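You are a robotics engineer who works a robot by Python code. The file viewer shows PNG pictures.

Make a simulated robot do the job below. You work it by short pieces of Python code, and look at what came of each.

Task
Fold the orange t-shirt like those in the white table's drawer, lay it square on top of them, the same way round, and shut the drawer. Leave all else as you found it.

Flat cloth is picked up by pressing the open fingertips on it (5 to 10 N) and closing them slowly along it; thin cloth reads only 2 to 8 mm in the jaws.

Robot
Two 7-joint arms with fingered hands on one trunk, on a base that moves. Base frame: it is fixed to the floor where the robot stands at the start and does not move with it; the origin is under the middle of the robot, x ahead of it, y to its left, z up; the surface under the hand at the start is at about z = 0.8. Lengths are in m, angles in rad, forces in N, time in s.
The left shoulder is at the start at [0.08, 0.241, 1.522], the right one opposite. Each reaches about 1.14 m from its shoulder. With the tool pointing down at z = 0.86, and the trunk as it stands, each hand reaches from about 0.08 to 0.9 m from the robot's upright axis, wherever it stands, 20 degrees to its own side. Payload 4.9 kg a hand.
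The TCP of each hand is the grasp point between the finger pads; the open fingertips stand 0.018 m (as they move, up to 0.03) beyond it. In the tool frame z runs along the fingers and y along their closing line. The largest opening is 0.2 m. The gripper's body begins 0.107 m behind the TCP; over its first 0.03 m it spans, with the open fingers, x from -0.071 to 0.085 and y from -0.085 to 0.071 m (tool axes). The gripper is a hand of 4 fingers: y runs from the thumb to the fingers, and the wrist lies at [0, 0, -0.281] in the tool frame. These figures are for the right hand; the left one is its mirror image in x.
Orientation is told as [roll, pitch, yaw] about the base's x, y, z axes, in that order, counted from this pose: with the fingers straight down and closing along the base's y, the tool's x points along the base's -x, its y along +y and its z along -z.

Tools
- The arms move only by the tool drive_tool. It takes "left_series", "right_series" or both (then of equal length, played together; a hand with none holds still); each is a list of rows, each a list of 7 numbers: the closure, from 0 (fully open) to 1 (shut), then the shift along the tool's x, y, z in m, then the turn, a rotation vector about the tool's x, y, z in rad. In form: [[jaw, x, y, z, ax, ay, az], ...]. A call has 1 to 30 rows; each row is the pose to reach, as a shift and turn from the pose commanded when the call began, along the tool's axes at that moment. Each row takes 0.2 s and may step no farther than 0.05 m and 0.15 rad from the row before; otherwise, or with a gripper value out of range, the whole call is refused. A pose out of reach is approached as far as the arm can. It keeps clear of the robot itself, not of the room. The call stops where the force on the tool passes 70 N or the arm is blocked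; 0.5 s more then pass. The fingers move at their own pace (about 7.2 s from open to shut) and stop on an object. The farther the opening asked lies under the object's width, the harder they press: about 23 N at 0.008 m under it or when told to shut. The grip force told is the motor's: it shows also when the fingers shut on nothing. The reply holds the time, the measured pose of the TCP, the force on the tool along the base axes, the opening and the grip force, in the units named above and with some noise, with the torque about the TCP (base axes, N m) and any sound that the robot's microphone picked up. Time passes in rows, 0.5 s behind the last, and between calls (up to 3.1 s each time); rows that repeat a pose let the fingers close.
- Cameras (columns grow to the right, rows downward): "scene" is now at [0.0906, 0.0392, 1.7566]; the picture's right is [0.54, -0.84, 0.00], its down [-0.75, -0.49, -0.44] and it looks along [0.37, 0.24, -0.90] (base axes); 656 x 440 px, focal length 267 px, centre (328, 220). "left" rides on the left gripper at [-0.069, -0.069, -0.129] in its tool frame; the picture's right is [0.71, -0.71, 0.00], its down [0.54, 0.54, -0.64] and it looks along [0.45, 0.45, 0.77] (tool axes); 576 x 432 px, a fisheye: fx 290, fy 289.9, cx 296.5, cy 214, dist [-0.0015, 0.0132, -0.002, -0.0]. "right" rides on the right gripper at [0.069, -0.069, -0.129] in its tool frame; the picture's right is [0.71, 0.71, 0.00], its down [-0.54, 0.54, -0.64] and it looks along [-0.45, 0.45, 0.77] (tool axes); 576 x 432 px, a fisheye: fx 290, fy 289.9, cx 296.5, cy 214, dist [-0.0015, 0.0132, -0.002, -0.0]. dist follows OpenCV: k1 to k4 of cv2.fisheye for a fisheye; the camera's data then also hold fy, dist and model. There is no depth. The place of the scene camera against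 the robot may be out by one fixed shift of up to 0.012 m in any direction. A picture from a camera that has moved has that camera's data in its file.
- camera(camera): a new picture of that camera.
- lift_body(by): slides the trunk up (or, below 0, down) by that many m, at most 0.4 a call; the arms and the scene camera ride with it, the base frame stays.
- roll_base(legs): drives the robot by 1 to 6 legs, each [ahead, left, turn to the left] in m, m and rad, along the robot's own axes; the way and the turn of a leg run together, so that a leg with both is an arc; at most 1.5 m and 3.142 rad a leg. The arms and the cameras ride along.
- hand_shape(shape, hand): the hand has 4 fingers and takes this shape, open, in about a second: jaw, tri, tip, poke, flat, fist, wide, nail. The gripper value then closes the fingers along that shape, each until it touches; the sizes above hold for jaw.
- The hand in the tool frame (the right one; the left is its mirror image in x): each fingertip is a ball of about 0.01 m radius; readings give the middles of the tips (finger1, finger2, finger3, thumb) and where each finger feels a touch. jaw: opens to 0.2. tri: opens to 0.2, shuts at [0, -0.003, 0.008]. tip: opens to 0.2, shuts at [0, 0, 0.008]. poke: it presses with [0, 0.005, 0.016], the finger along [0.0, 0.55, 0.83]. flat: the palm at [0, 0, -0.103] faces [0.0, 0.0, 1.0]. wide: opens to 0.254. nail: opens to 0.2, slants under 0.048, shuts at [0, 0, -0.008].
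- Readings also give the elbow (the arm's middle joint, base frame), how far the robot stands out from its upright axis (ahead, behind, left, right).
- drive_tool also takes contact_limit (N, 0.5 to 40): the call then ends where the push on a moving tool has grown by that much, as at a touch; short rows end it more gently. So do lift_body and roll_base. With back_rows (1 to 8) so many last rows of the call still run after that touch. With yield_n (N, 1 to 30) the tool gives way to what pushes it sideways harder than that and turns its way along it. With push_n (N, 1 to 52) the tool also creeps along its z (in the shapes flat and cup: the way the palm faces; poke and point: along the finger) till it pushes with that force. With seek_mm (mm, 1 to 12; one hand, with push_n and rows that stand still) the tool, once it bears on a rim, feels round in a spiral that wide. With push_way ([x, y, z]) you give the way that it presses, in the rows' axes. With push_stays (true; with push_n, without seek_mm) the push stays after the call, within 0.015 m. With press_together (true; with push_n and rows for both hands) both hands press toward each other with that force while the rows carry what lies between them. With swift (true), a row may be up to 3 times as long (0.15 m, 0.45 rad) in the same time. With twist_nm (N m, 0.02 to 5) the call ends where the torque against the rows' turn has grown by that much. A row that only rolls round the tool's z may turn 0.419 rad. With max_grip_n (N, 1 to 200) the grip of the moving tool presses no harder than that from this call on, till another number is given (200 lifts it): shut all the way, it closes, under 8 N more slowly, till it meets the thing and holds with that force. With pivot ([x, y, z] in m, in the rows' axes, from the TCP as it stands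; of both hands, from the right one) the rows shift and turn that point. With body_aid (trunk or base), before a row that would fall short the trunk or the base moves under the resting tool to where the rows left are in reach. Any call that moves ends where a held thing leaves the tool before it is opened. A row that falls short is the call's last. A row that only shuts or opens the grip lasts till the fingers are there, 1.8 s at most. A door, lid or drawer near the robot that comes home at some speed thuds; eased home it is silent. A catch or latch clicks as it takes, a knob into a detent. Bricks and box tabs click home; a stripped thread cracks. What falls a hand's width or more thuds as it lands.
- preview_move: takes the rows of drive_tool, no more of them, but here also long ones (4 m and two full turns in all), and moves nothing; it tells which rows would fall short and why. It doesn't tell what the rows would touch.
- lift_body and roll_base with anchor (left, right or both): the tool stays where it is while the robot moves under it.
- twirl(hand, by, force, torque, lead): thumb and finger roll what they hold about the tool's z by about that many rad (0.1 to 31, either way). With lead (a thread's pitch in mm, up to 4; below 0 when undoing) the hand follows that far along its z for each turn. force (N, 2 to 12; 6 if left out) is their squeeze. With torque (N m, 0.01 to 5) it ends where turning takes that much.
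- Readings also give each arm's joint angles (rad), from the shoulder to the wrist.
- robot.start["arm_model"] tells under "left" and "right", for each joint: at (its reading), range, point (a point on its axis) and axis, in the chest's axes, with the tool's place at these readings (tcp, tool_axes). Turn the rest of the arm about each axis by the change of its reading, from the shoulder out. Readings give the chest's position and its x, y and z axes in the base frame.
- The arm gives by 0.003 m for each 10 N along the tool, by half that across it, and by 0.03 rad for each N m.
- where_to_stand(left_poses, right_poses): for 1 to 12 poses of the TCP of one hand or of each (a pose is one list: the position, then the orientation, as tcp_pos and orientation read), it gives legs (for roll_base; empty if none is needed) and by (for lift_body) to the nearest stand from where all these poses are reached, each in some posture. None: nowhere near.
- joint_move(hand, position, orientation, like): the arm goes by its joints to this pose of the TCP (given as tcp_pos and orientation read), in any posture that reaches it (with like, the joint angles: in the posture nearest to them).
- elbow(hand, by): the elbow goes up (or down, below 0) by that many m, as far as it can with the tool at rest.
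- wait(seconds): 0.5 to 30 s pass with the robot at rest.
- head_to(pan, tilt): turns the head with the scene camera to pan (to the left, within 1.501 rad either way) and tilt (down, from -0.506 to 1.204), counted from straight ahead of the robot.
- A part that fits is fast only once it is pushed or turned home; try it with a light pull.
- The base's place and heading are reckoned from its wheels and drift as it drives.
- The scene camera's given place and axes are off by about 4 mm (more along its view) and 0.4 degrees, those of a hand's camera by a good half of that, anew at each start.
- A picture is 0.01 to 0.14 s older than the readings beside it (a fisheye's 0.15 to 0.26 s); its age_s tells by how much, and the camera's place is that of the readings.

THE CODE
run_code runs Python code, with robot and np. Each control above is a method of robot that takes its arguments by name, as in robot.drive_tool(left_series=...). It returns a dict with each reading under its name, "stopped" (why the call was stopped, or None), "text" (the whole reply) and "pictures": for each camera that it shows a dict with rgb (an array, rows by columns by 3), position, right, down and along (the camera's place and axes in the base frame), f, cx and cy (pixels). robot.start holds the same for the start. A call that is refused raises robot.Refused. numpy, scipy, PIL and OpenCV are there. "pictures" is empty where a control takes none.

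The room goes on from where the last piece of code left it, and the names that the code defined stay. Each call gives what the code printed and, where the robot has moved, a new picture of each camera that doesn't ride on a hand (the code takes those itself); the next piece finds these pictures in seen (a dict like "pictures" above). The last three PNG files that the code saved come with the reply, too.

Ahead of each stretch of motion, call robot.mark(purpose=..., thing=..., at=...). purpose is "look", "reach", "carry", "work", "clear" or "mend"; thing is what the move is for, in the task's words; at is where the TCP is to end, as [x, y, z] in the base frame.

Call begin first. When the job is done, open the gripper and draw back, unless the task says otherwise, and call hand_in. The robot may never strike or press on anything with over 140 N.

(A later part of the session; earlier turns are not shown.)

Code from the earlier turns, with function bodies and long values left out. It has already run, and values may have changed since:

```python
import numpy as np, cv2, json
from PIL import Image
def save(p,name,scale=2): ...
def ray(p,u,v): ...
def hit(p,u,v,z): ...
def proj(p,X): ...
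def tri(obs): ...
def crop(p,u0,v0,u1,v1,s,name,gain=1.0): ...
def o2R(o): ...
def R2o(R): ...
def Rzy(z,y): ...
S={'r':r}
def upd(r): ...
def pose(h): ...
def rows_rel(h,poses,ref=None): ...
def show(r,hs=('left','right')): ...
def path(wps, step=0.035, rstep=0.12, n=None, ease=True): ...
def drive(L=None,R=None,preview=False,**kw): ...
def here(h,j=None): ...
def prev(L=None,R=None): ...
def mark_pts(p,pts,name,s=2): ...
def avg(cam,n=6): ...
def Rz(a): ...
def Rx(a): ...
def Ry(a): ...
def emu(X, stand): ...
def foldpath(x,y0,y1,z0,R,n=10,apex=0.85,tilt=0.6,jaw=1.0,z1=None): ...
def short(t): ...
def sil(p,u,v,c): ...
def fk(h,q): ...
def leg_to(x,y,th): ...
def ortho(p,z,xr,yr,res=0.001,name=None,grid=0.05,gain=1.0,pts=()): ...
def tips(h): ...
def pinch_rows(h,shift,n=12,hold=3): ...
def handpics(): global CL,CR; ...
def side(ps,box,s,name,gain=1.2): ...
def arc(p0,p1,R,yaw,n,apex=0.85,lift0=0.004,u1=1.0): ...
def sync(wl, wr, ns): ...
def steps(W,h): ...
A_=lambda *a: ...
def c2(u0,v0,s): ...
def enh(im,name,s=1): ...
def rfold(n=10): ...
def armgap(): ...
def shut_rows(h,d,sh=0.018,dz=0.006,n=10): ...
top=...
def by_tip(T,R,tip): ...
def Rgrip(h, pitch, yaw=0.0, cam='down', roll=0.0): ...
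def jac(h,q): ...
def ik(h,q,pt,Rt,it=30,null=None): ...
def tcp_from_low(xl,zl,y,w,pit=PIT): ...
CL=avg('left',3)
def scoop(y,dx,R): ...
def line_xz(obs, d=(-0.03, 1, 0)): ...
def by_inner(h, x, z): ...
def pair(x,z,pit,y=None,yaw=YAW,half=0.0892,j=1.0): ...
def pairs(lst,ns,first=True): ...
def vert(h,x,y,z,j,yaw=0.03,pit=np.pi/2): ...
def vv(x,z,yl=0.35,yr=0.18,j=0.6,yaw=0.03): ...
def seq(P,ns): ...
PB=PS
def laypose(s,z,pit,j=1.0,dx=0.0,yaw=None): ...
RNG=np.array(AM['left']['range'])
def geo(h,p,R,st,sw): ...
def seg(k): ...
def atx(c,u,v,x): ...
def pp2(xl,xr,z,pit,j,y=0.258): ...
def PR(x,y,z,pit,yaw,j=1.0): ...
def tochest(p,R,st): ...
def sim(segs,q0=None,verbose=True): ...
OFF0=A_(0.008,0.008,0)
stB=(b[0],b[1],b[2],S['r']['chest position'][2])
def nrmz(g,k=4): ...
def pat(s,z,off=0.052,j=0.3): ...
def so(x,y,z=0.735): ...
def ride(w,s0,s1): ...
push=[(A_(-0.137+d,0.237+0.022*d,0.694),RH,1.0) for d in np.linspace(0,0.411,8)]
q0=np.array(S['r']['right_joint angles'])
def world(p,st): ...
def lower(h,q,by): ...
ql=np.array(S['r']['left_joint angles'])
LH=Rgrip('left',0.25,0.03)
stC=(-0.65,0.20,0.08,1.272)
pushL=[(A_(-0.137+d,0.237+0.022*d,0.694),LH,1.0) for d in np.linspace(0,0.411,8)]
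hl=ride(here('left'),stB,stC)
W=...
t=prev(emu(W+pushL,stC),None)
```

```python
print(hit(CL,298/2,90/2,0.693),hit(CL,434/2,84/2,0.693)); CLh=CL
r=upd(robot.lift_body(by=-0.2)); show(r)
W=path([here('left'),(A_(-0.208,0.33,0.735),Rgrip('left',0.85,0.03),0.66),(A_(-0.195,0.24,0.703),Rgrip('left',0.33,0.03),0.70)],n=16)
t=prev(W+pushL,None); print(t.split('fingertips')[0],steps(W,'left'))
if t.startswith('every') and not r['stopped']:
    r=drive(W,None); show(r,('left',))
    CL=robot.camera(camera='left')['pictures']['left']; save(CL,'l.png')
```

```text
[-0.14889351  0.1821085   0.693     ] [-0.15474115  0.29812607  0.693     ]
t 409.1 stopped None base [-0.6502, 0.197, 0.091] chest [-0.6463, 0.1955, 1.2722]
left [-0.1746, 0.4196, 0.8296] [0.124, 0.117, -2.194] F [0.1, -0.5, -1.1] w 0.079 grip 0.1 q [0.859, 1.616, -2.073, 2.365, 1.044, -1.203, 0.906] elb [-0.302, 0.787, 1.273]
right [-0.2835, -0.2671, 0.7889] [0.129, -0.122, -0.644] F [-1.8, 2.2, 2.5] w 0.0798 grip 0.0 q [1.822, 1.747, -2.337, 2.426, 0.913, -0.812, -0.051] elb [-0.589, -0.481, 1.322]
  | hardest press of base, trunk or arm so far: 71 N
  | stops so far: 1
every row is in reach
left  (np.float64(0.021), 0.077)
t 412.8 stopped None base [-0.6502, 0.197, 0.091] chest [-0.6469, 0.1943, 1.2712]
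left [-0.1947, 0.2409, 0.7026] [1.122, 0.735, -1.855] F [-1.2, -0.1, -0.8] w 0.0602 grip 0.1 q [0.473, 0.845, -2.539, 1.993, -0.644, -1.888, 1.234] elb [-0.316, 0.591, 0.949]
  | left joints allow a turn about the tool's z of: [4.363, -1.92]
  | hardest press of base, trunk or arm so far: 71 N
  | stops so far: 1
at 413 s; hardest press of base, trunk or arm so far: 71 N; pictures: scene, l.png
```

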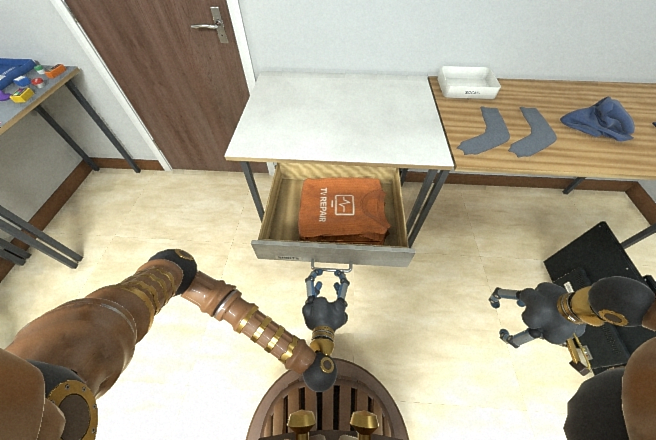

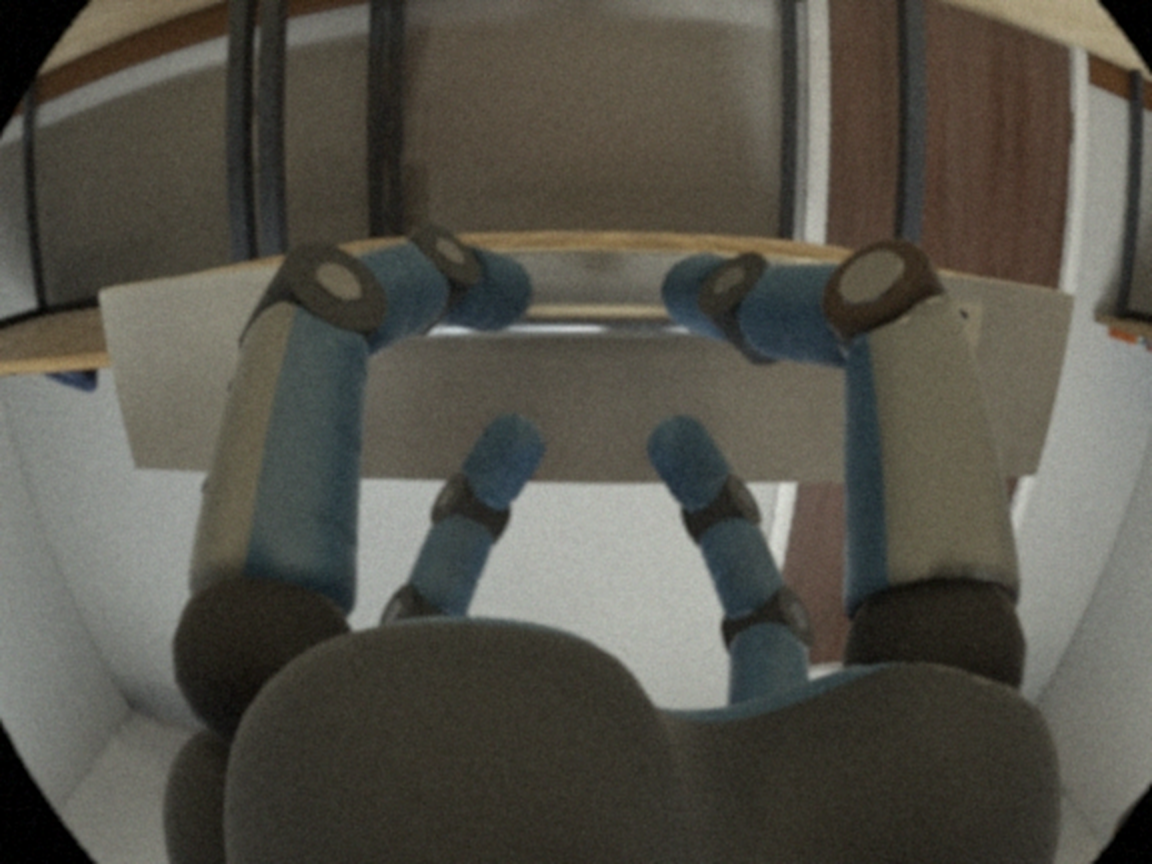

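```python
bar=line_xz([(CL,597,320),(CLh,366,84)]); print(bar)
G=A_(bar[0]+0.001,0.239,bar[1]+0.002); print(G)
assert abs(G[0]+0.15)<0.008 and abs(G[2]-0.695)<0.005
W=path([here('left',0.70),(G+[-0.02,0,0.002],LH,0.70),(G,LH,0.72)],n=6)+[(G,LH,1.0)]*2
r=drive(W,None,max_grip_n=20); show(r,('left',)); print(np.round(tips('left'),4))
CL=robot.camera(camera='left')['pictures']['left']; save(CL,'l.png')
if not r['stopped']:
    pS,RS=pose('left'); dv=A_(1,0.03,0)
    robot.mark(purpose='work',thing='drawer (push shut)',at=list(pS+dv*0.411))
    W=path([(pS,RS,1.0),(pS+dv*0.20,RS,1.0)],n=14)
    r=drive(W,None,yield_n=10); show(r,('left',))
    PS=avg('scene',4); side([PS],(230,140,430,270),6,'s.png',gain=1.05)
```

```text
[-0.152   0.6881]
[-0.151   0.239   0.6901]
t 416.6 stopped None base [-0.6499, 0.197, 0.091] chest [-0.6447, 0.1943, 1.2708]
left [-0.1456, 0.2393, 0.6887] [1.225, 0.757, -1.777] F [9.0, -0.8, -0.2] w 0.016 grip 19.5 q [0.534, 0.796, -2.487, 1.861, -0.747, -1.768, 1.208] elb [-0.337, 0.597, 0.935]
  | left_mean force: [2.99, -0.69, -0.22]
  | left_touch: [[-0.0071, -0.0013, 0.0024], [0.0011, 0.0074, 0.0015], [0.008, 0.0005, 0.0013], [0.0008, -0.0094, 0.0012]]
  | right_mean force: [-0.74, 2.72, 2.16]
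  | left joints allow a turn about the tool's z of: [4.538, -1.92]
  | hardest press of base, trunk or arm so far: 71 N
  | stops so far: 1
[[-0.1424  0.2332  0.6793]
 [-0.1371  0.2318  0.6961]
 [-0.138   0.2469  0.6968]
 [-0.143   0.2493  0.6785]]
t 418.1 stopped stopped in row 6 (left hand): the held thing left the tool; the commanded pose is now the measured one base [-0.65, 0.197, 0.091] chest [-0.6462, 0.1943, 1.2709]
left [-0.0995, 0.2399, 0.6904] [1.225, 0.758, -1.78] F [3.5, -1.0, -0.5] w 0.0065 grip 16.7 q [0.534, 0.822, -2.417, 1.817, -0.712, -1.674, 1.201] elb [-0.327, 0.601, 0.944]
  | left_touch: [[-0.0089, 0.0001, 0.0026], -, -, [-0.0003, -0.0125, 0.0024]]
  | left joints allow a turn about the tool's z of: [4.538, -2.094]
  | hardest press of base, trunk or arm so far: 71 N
  | stops so far: 1
  | stopped in row 6 (left hand): the held thing left the tool; the commanded pose is now the measured one
at 418 s; hardest press of base, trunk or arm so far: 71 N; pictures: scene, l.png, s.png
```

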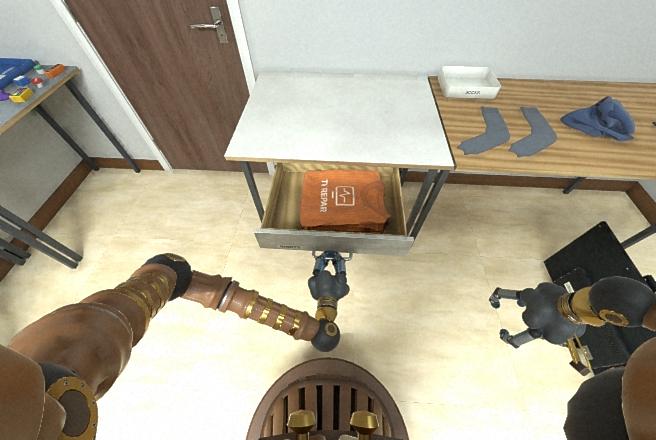

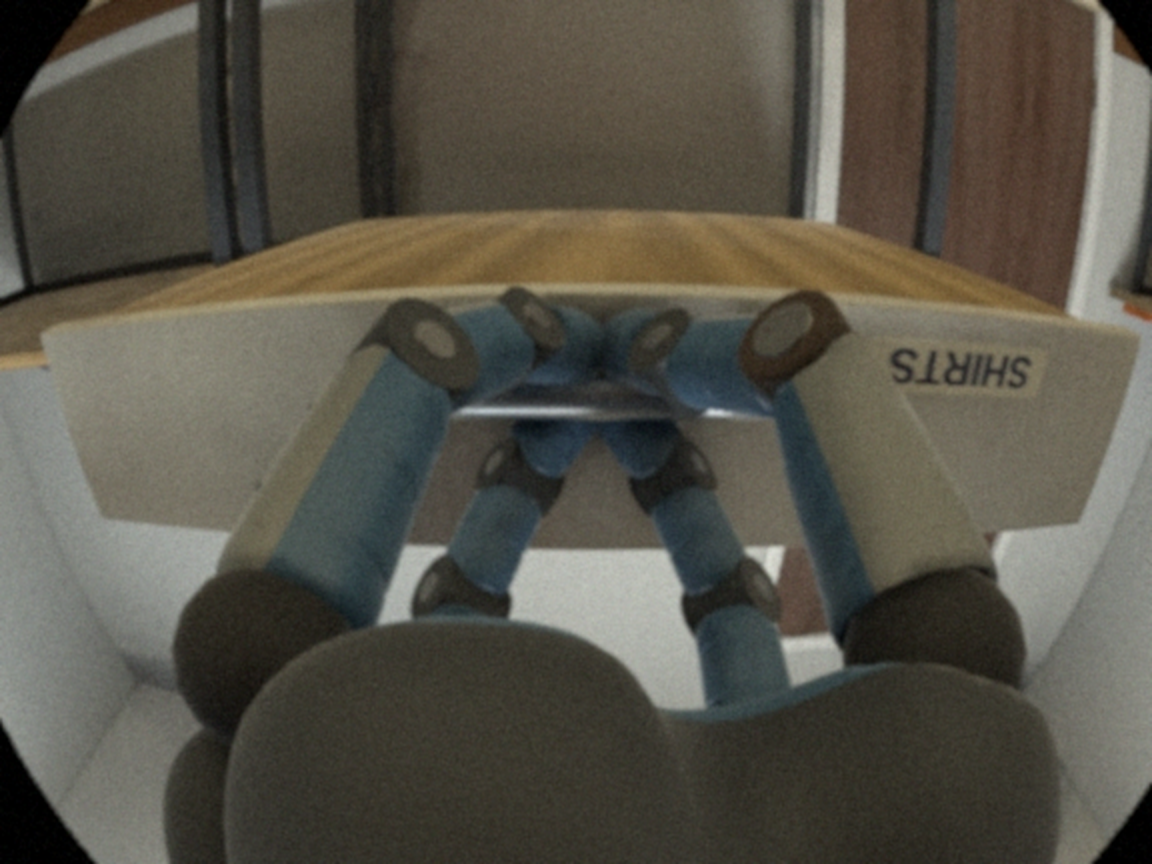

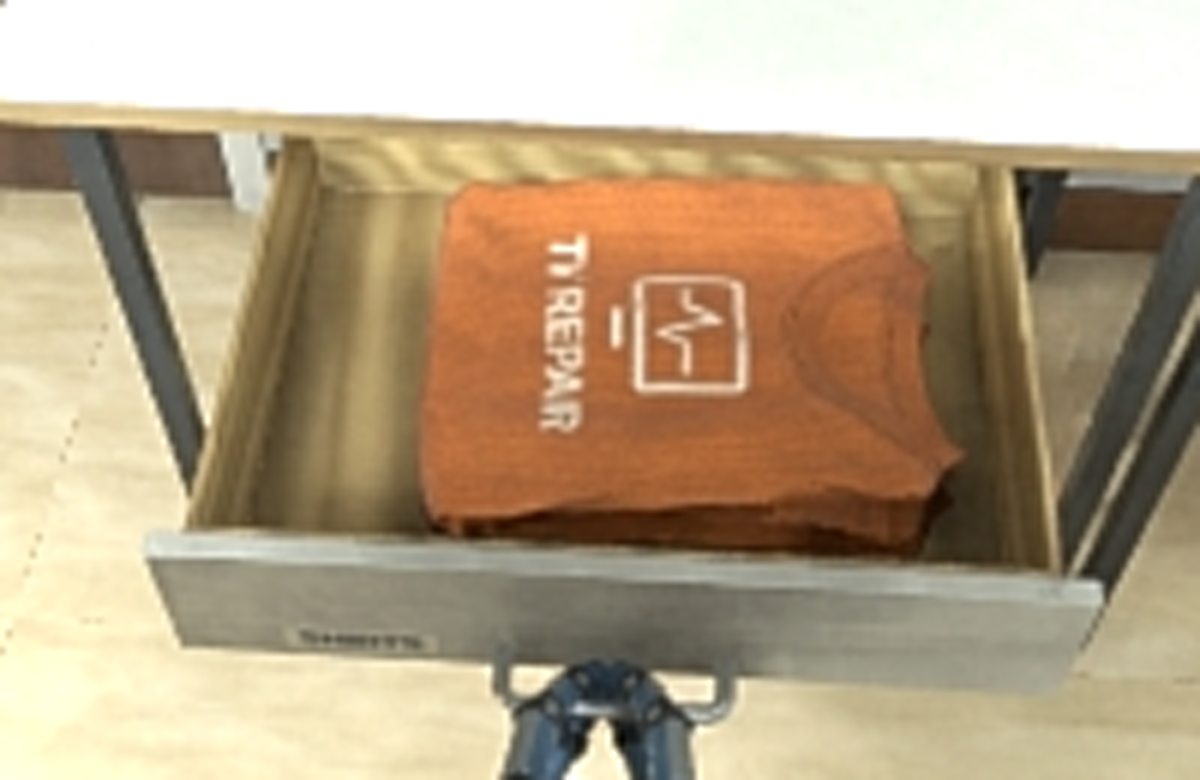

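```python
p1,R1h=pose('left')
W=path([(p1,LH,1.0),(p1+dv*0.18,LH,1.0)],n=13)
r=drive(W,None,yield_n=10); show(r,('left',)); print(np.round(tips('left'),4))
PS=avg('scene',4); side([PS],(230,140,430,270),6,'s.png',gain=1.05)
CL=robot.camera(camera='left')['pictures']['left']; save(CL,'l.png')
```

```text
t 419.9 stopped stopped in row 5 (left hand): the held thing left the tool; the commanded pose is now the measured one base [-0.65, 0.197, 0.091] chest [-0.6461, 0.1944, 1.2709]
left [-0.0627, 0.2403, 0.6897] [1.225, 0.756, -1.78] F [1.7, 1.2, 0.1] w 0.0073 grip 16.8 q [0.531, 0.834, -2.36, 1.77, -0.691, -1.599, 1.197] elb [-0.3219, 0.602, 0.949]
  | left joints allow a turn about the tool's z of: [4.712, -2.094]
  | hardest press of base, trunk or arm so far: 71 N
  | stops so far: 1
  | stopped in row 5 (left hand): the held thing left the tool; the commanded pose is now the measured one
[[-0.0571  0.2379  0.6798]
 [-0.0535  0.2335  0.6929]
 [-0.0555  0.2473  0.6914]
 [-0.0605  0.251   0.6781]]
at 420 s; hardest press of base, trunk or arm so far: 71 N; pictures: scene, s.png, l.png
```

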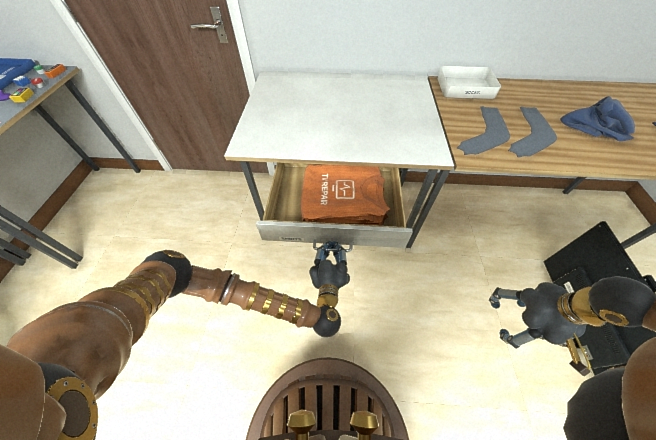

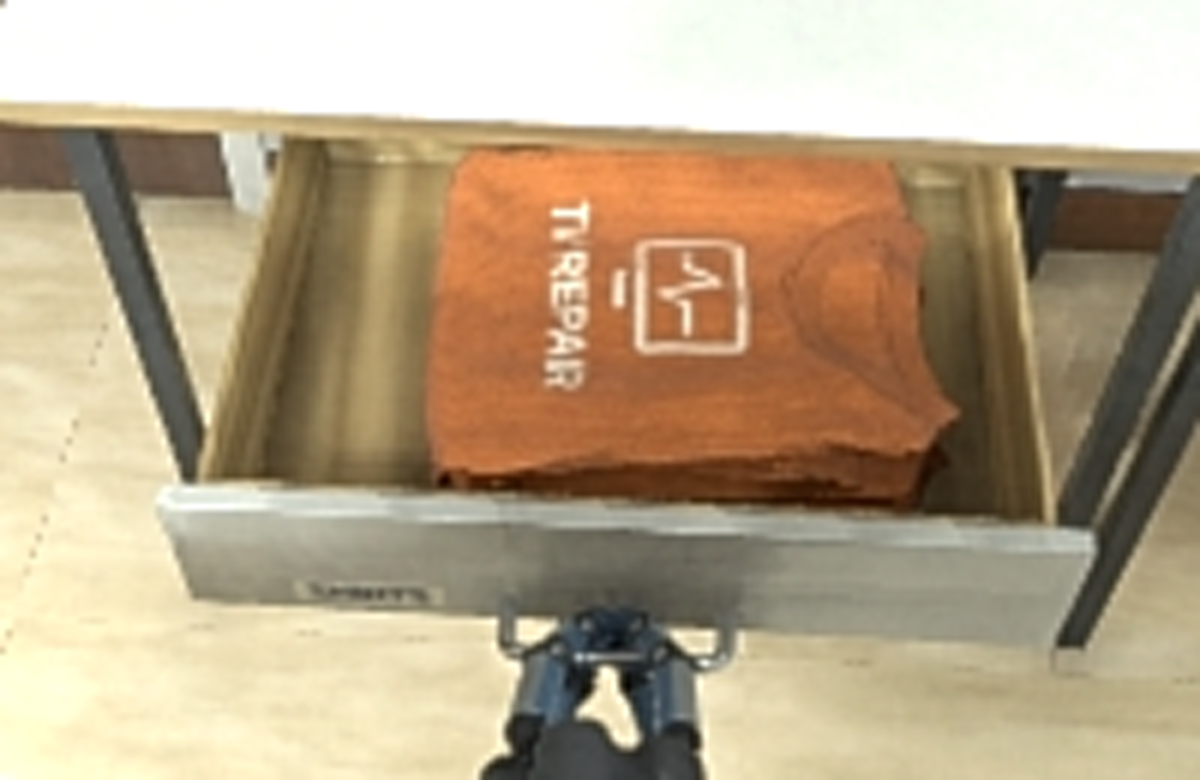

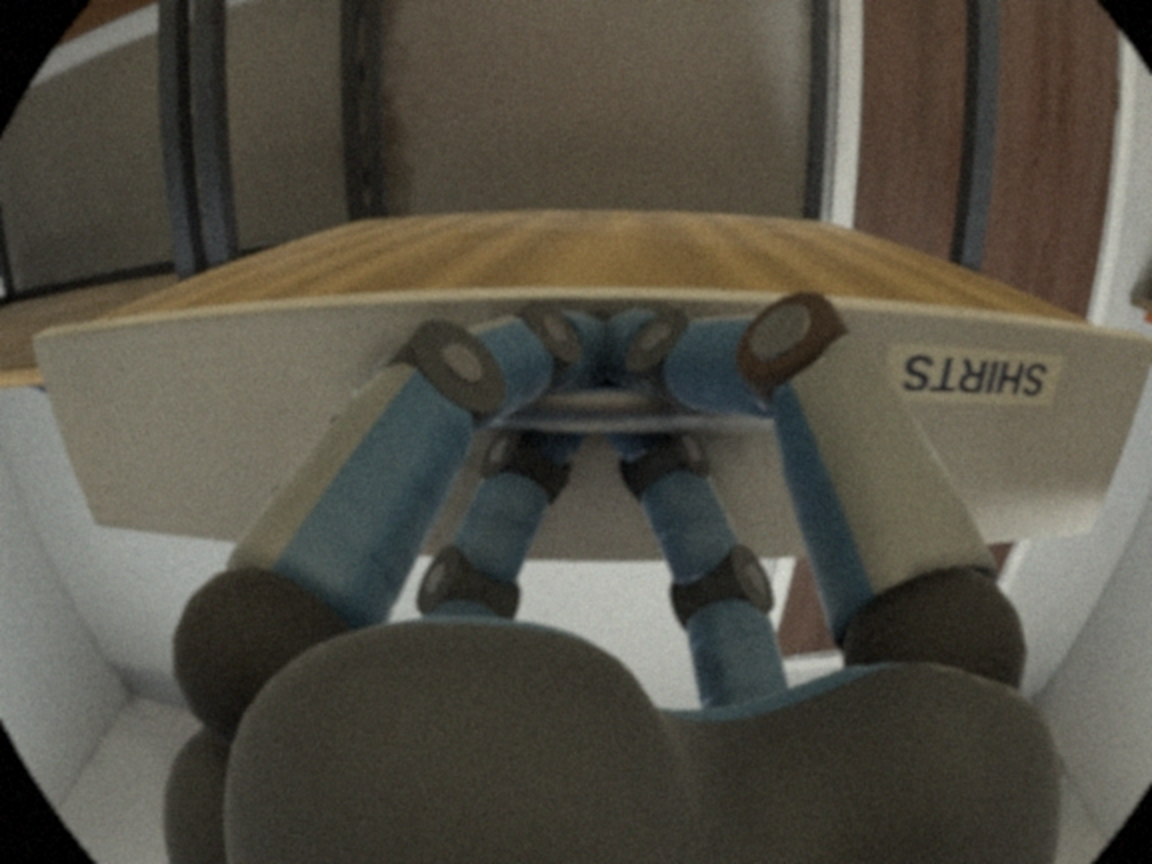

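```python
p1,R1h=pose('left'); p1=p1+[0,0,0.002]
W=path([(p1,LH,0.74),(p1+dv*0.20,LH,0.74)],n=15)
r=drive(W,None); show(r,('left',)); print(np.round(tips('left'),4))
PS=avg('scene',4); side([PS],(230,140,430,270),6,'s.png',gain=1.05)
CL=robot.camera(camera='left')['pictures']['left']; save(CL,'l.png')
```

```text
t 423.6 stopped None base [-0.6502, 0.197, 0.091] chest [-0.646, 0.1942, 1.2706]
left [0.1354, 0.2463, 0.6919] [1.227, 0.756, -1.779] F [-2.1, 0.7, -0.6] w 0.0527 grip 0.1 q [0.367, 0.925, -2.082, 1.4, -0.546, -1.239, 1.248] elb [-0.267, 0.564, 0.985]
  | left_touch: [-, [0.0064, 0.0327, 0.0191], [0.0331, 0.0067, 0.019], -]
  | left joints allow a turn about the tool's z of: [4.712, -2.269]
  | hardest press of base, trunk or arm so far: 71 N
  | stops so far: 1
[[0.1371 0.2212 0.6654]
 [0.15   0.2219 0.7136]
 [0.1487 0.2718 0.7133]
 [0.1361 0.2718 0.6651]]
at 424 s; hardest press of base, trunk or arm so far: 71 N; pictures: scene, s.png, l.png
```

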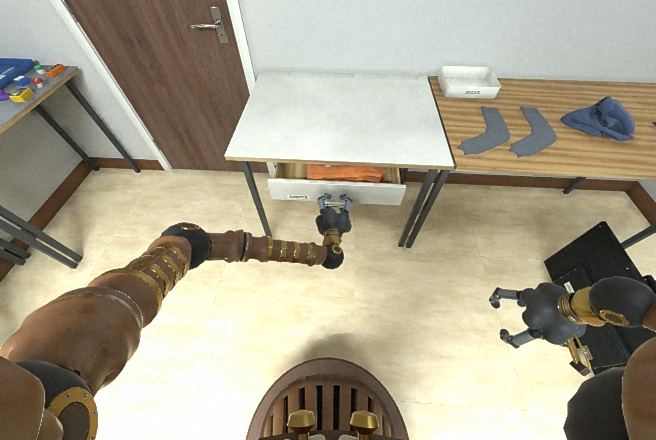

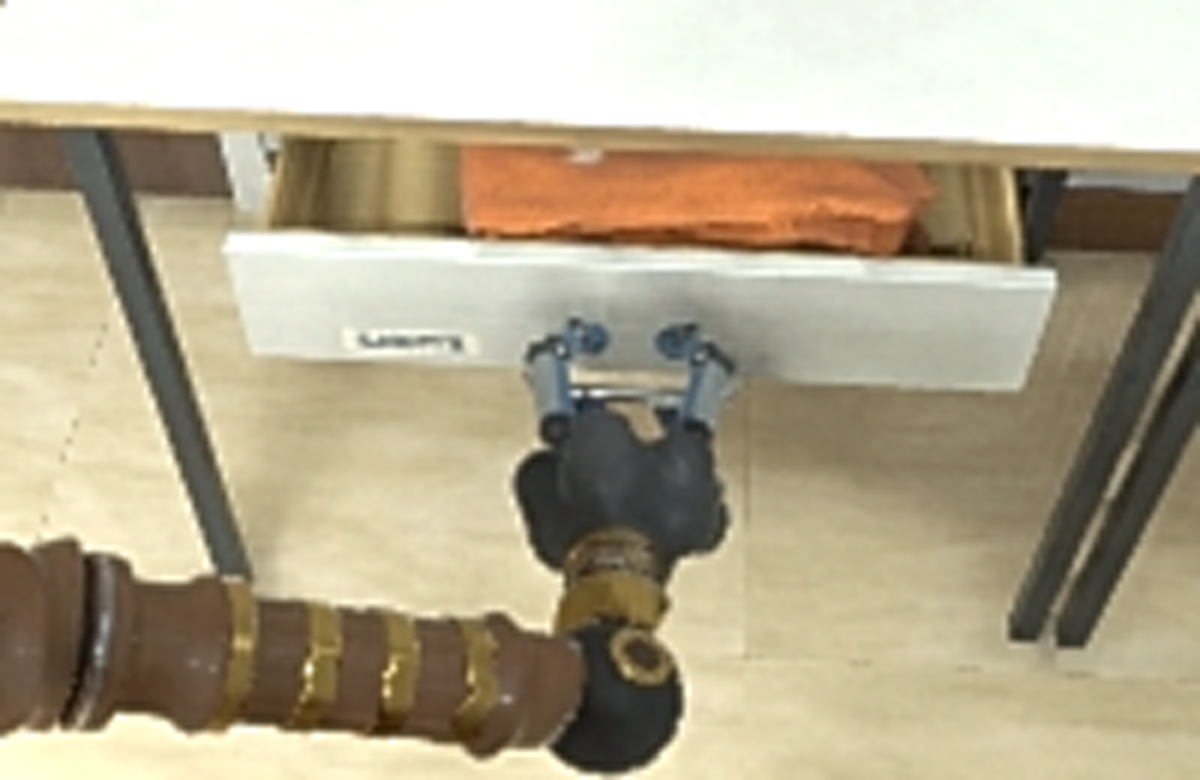

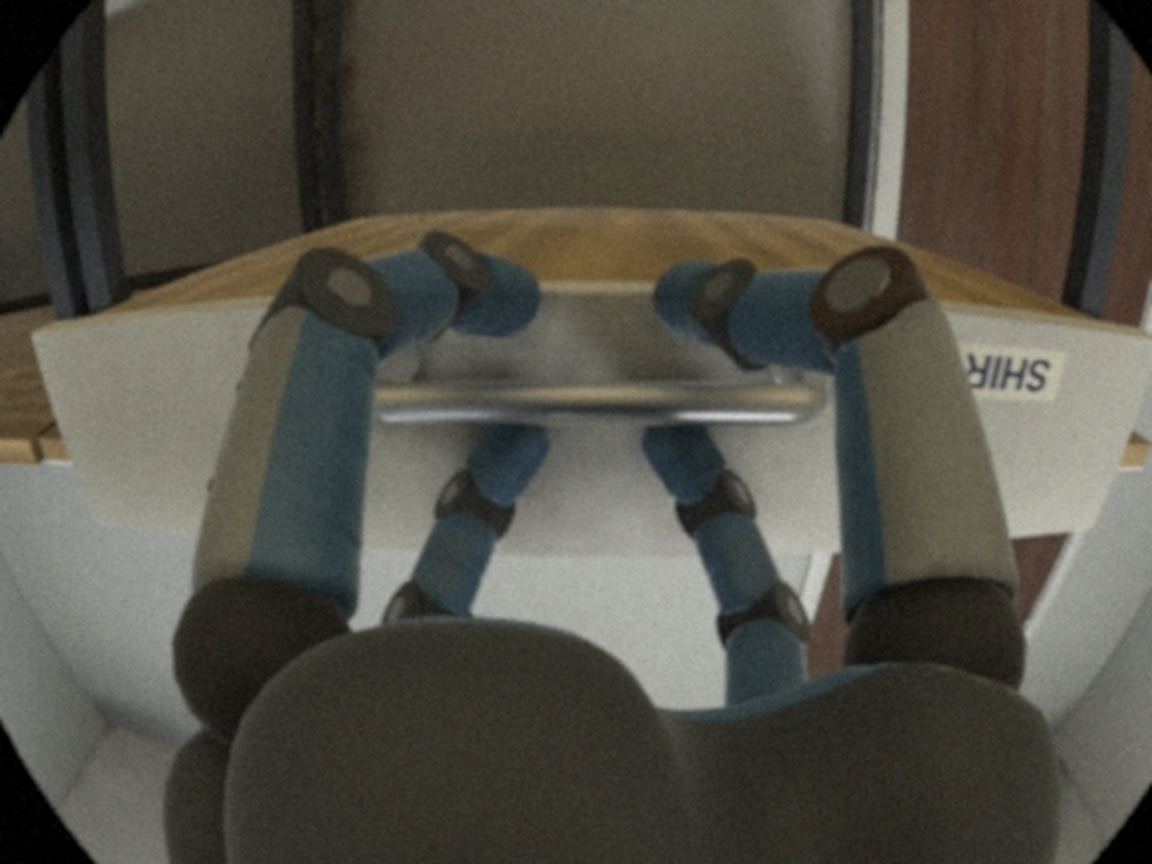

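```python
p1,_=pose('left'); p2=p1+dv*(0.254-p1[0])
r=drive(path([(p1,LH,0.74),(p2,LH,0.74)],n=10),None); show(r,('left',))
if not r['stopped']:
    p2,_=pose('left')
    r=drive(path([(p2,LH,0.74),(p2+dv*0.035,LH,0.74)],n=22,ease=False),None,contact_limit=7); show(r,('left',)); print(np.round(tips('left'),4))
PS=avg('scene',4); side([PS],(230,140,430,270),6,'s.png',gain=1.05)
CL=robot.camera(camera='left')['pictures']['left']; save(CL,'l.png')
```

```text
t 426.1 stopped None base [-0.6502, 0.197, 0.091] chest [-0.6456, 0.194, 1.2702]
left [0.2541, 0.2499, 0.6923] [1.229, 0.756, -1.778] F [-3.7, 0.8, -0.3] w 0.053 grip 0.1 q [0.178, 0.969, -1.944, 1.025, -0.496, -0.986, 1.332] elb [-0.235, 0.503, 1.004]
  | left_touch: [-, [0.0061, 0.0337, 0.0199], [0.0339, 0.0048, 0.0188], -]
  | left joints allow a turn about the tool's z of: [4.712, -2.094]
  | hardest press of base, trunk or arm so far: 71 N
  | stops so far: 1
t 430.4 stopped stopped in row 19 (left hand): the force on the tool changed by as much as was asked; the commanded pose now lies on the row's line, as far along as the tool got base [-0.6501, 0.197, 0.091] chest [-0.6453, 0.1939, 1.2715]
left [0.2795, 0.2503, 0.6922] [1.23, 0.756, -1.775] F [-2.8, 0.0, 0.7] w 0.053 grip 0.1 q [0.115, 0.974, -1.92, 0.906, -0.492, -0.92, 1.37] elb [-0.23, 0.48, 1.009]
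  | left_touch: [-, -, [0.0339, 0.0059, 0.0188], -]
  | left joints allow a turn about the tool's z of: [4.712, -1.92]
  | heard: thud
  | hardest press of base, trunk or arm so far: 71 N
  | stops so far: 1
  | stopped in row 19 (left hand): the force on the tool changed by as much as was asked; the commanded pose now lies on the row's line, as far along as the tool got
[[0.2814 0.2252 0.6657]
 [0.2946 0.2248 0.7157]
 [0.2929 0.2764 0.7149]
 [0.2802 0.2758 0.6654]]
at 430 s; hardest press of base, trunk or arm so far: 71 N; pictures: scene, s.png, l.png
```

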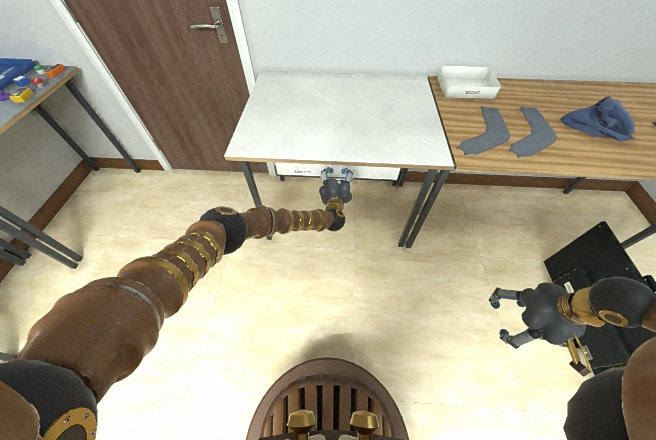

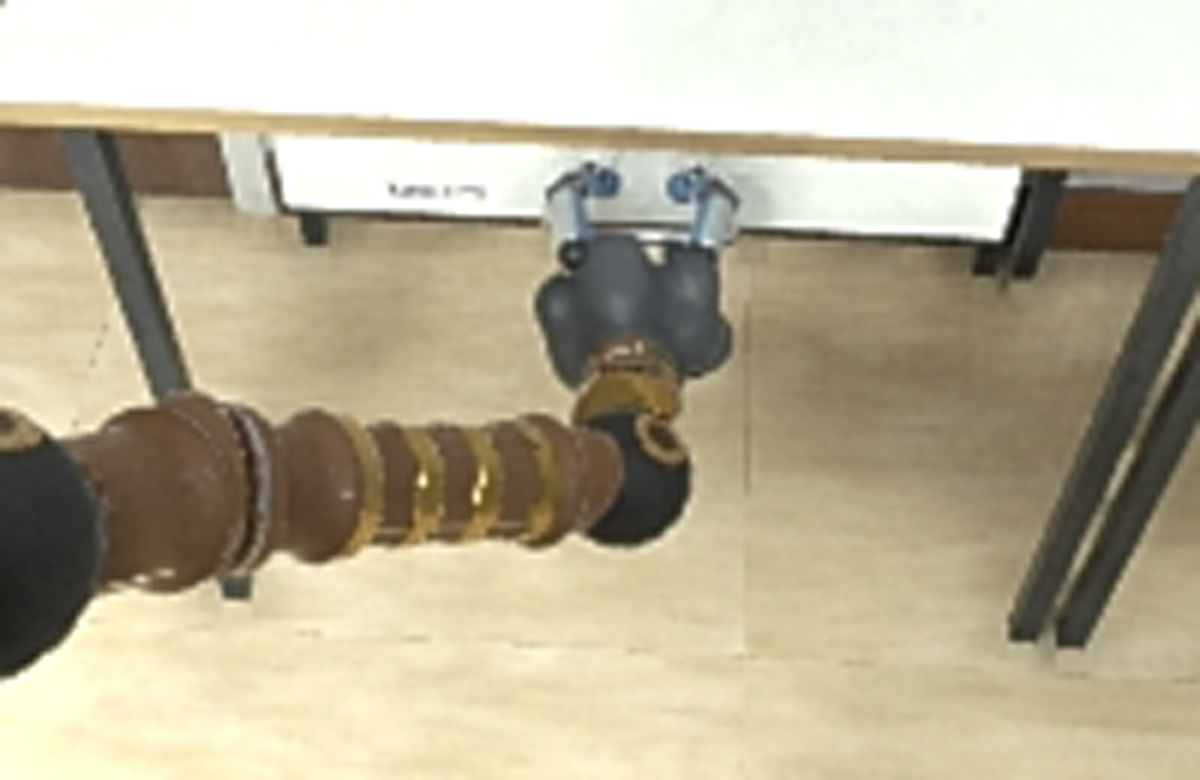

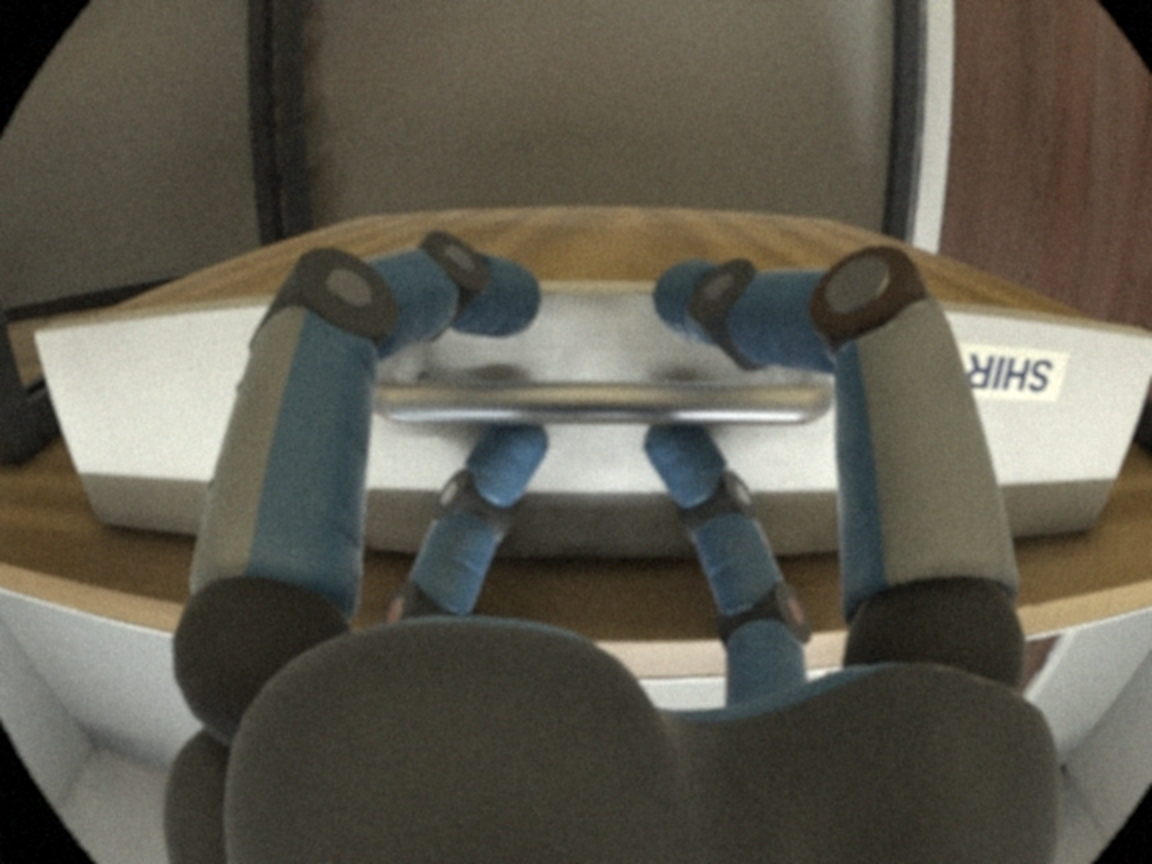

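```python
p1,_=pose('left')
W=path([(p1,LH,0.74),(p1-dv*0.07+[0,0,0.002],LH,0.72),(A_(0.08,0.33,0.73),Rgrip('left',0.55,0.05),0.55),(A_(-0.05,0.48,0.78),Rgrip('left',0.9,0.09),0.3)],n=16)
t=prev(W,None); print(t.split('fingertips')[0],steps(W,'left'))
robot.mark(purpose='clear',thing='drawer',at=[-0.05,0.48,0.78])
r=drive(W,None); show(r)
top('o.png',z=0.693,xr=(0.1,0.5),yr=(-0.05,0.55),res=0.0006)
A=ortho(PB,0.693,(0.1,0.5),(-0.05,0.55),res=0.0008,gain=1.1); B=ortho(PS,0.693,(0.1,0.5),(-0.05,0.55),res=0.0008,gain=1.1)
Image.fromarray(np.vstack([A,B])).save('o2.png')
print(PB['position'],PS['position'])
```

```text
every row is in reach
left  (np.float64(0.034), 0.059)
t 434.7 stopped None base [-0.6502, 0.197, 0.091] chest [-0.6464, 0.1958, 1.2718]
left [-0.0466, 0.484, 0.7815] [0.51, 0.449, -2.154] F [1.6, 0.4, -0.3] w 0.1395 grip 0.0 q [1.023, 1.396, -2.196, 2.218, 0.302, -1.147, 0.85] elb [-0.37, 0.821, 1.17]
right [-0.2835, -0.2668, 0.7884] [0.129, -0.122, -0.644] F [-0.9, 4.0, 1.6] w 0.0798 grip 0.0 q [1.82, 1.747, -2.337, 2.426, 0.915, -0.812, -0.051] elb [-0.588, -0.481, 1.322]
  | left joints allow a turn about the tool's z of: [4.538, -3.491]
  | hardest press of base, trunk or arm so far: 71 N
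  | stops so far: 1
[-0.4229  0.2474  1.4976] [-0.52820983  0.21408984  1.5182    ]
at 435 s; hardest press of base, trunk or arm so far: 71 N; pictures: scene, o.png, o2.png
```

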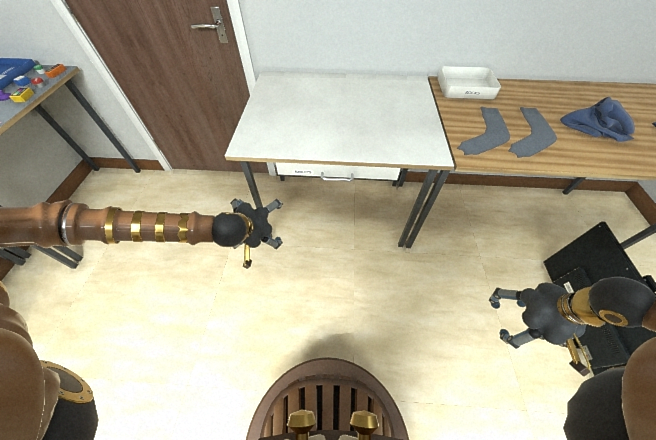

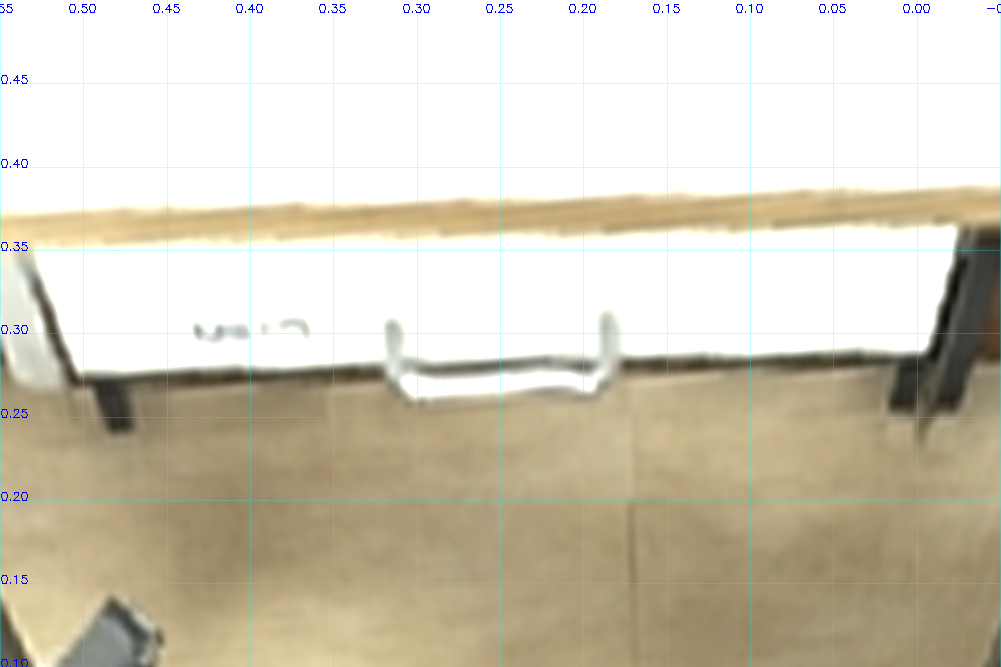

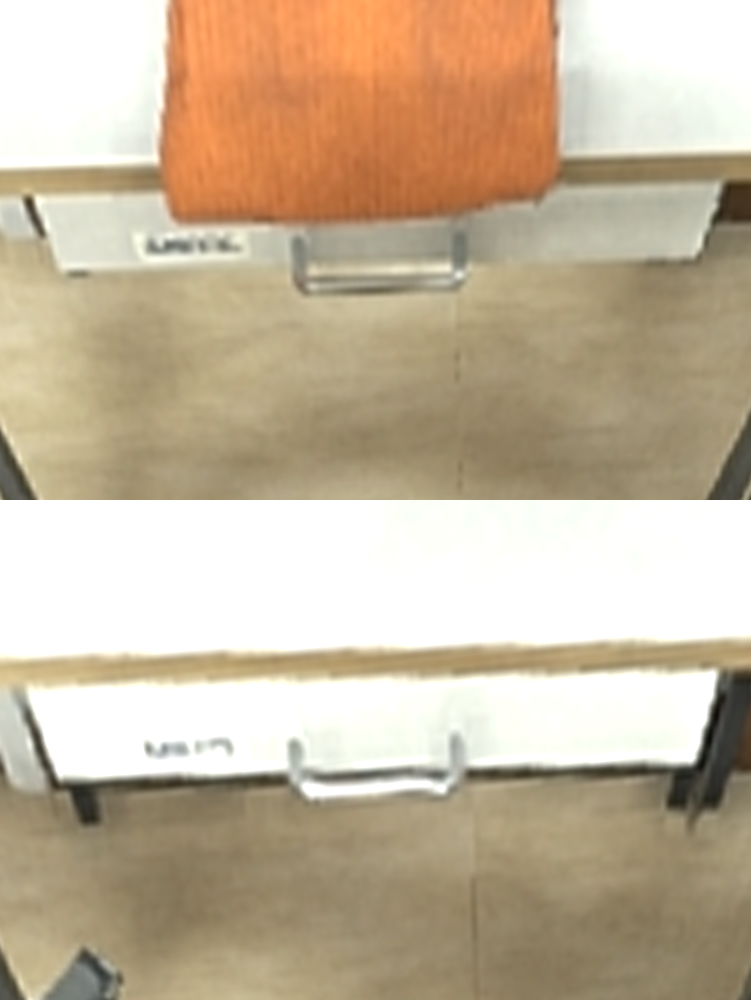

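Request:
hand_in()

```text
Handed in.
```

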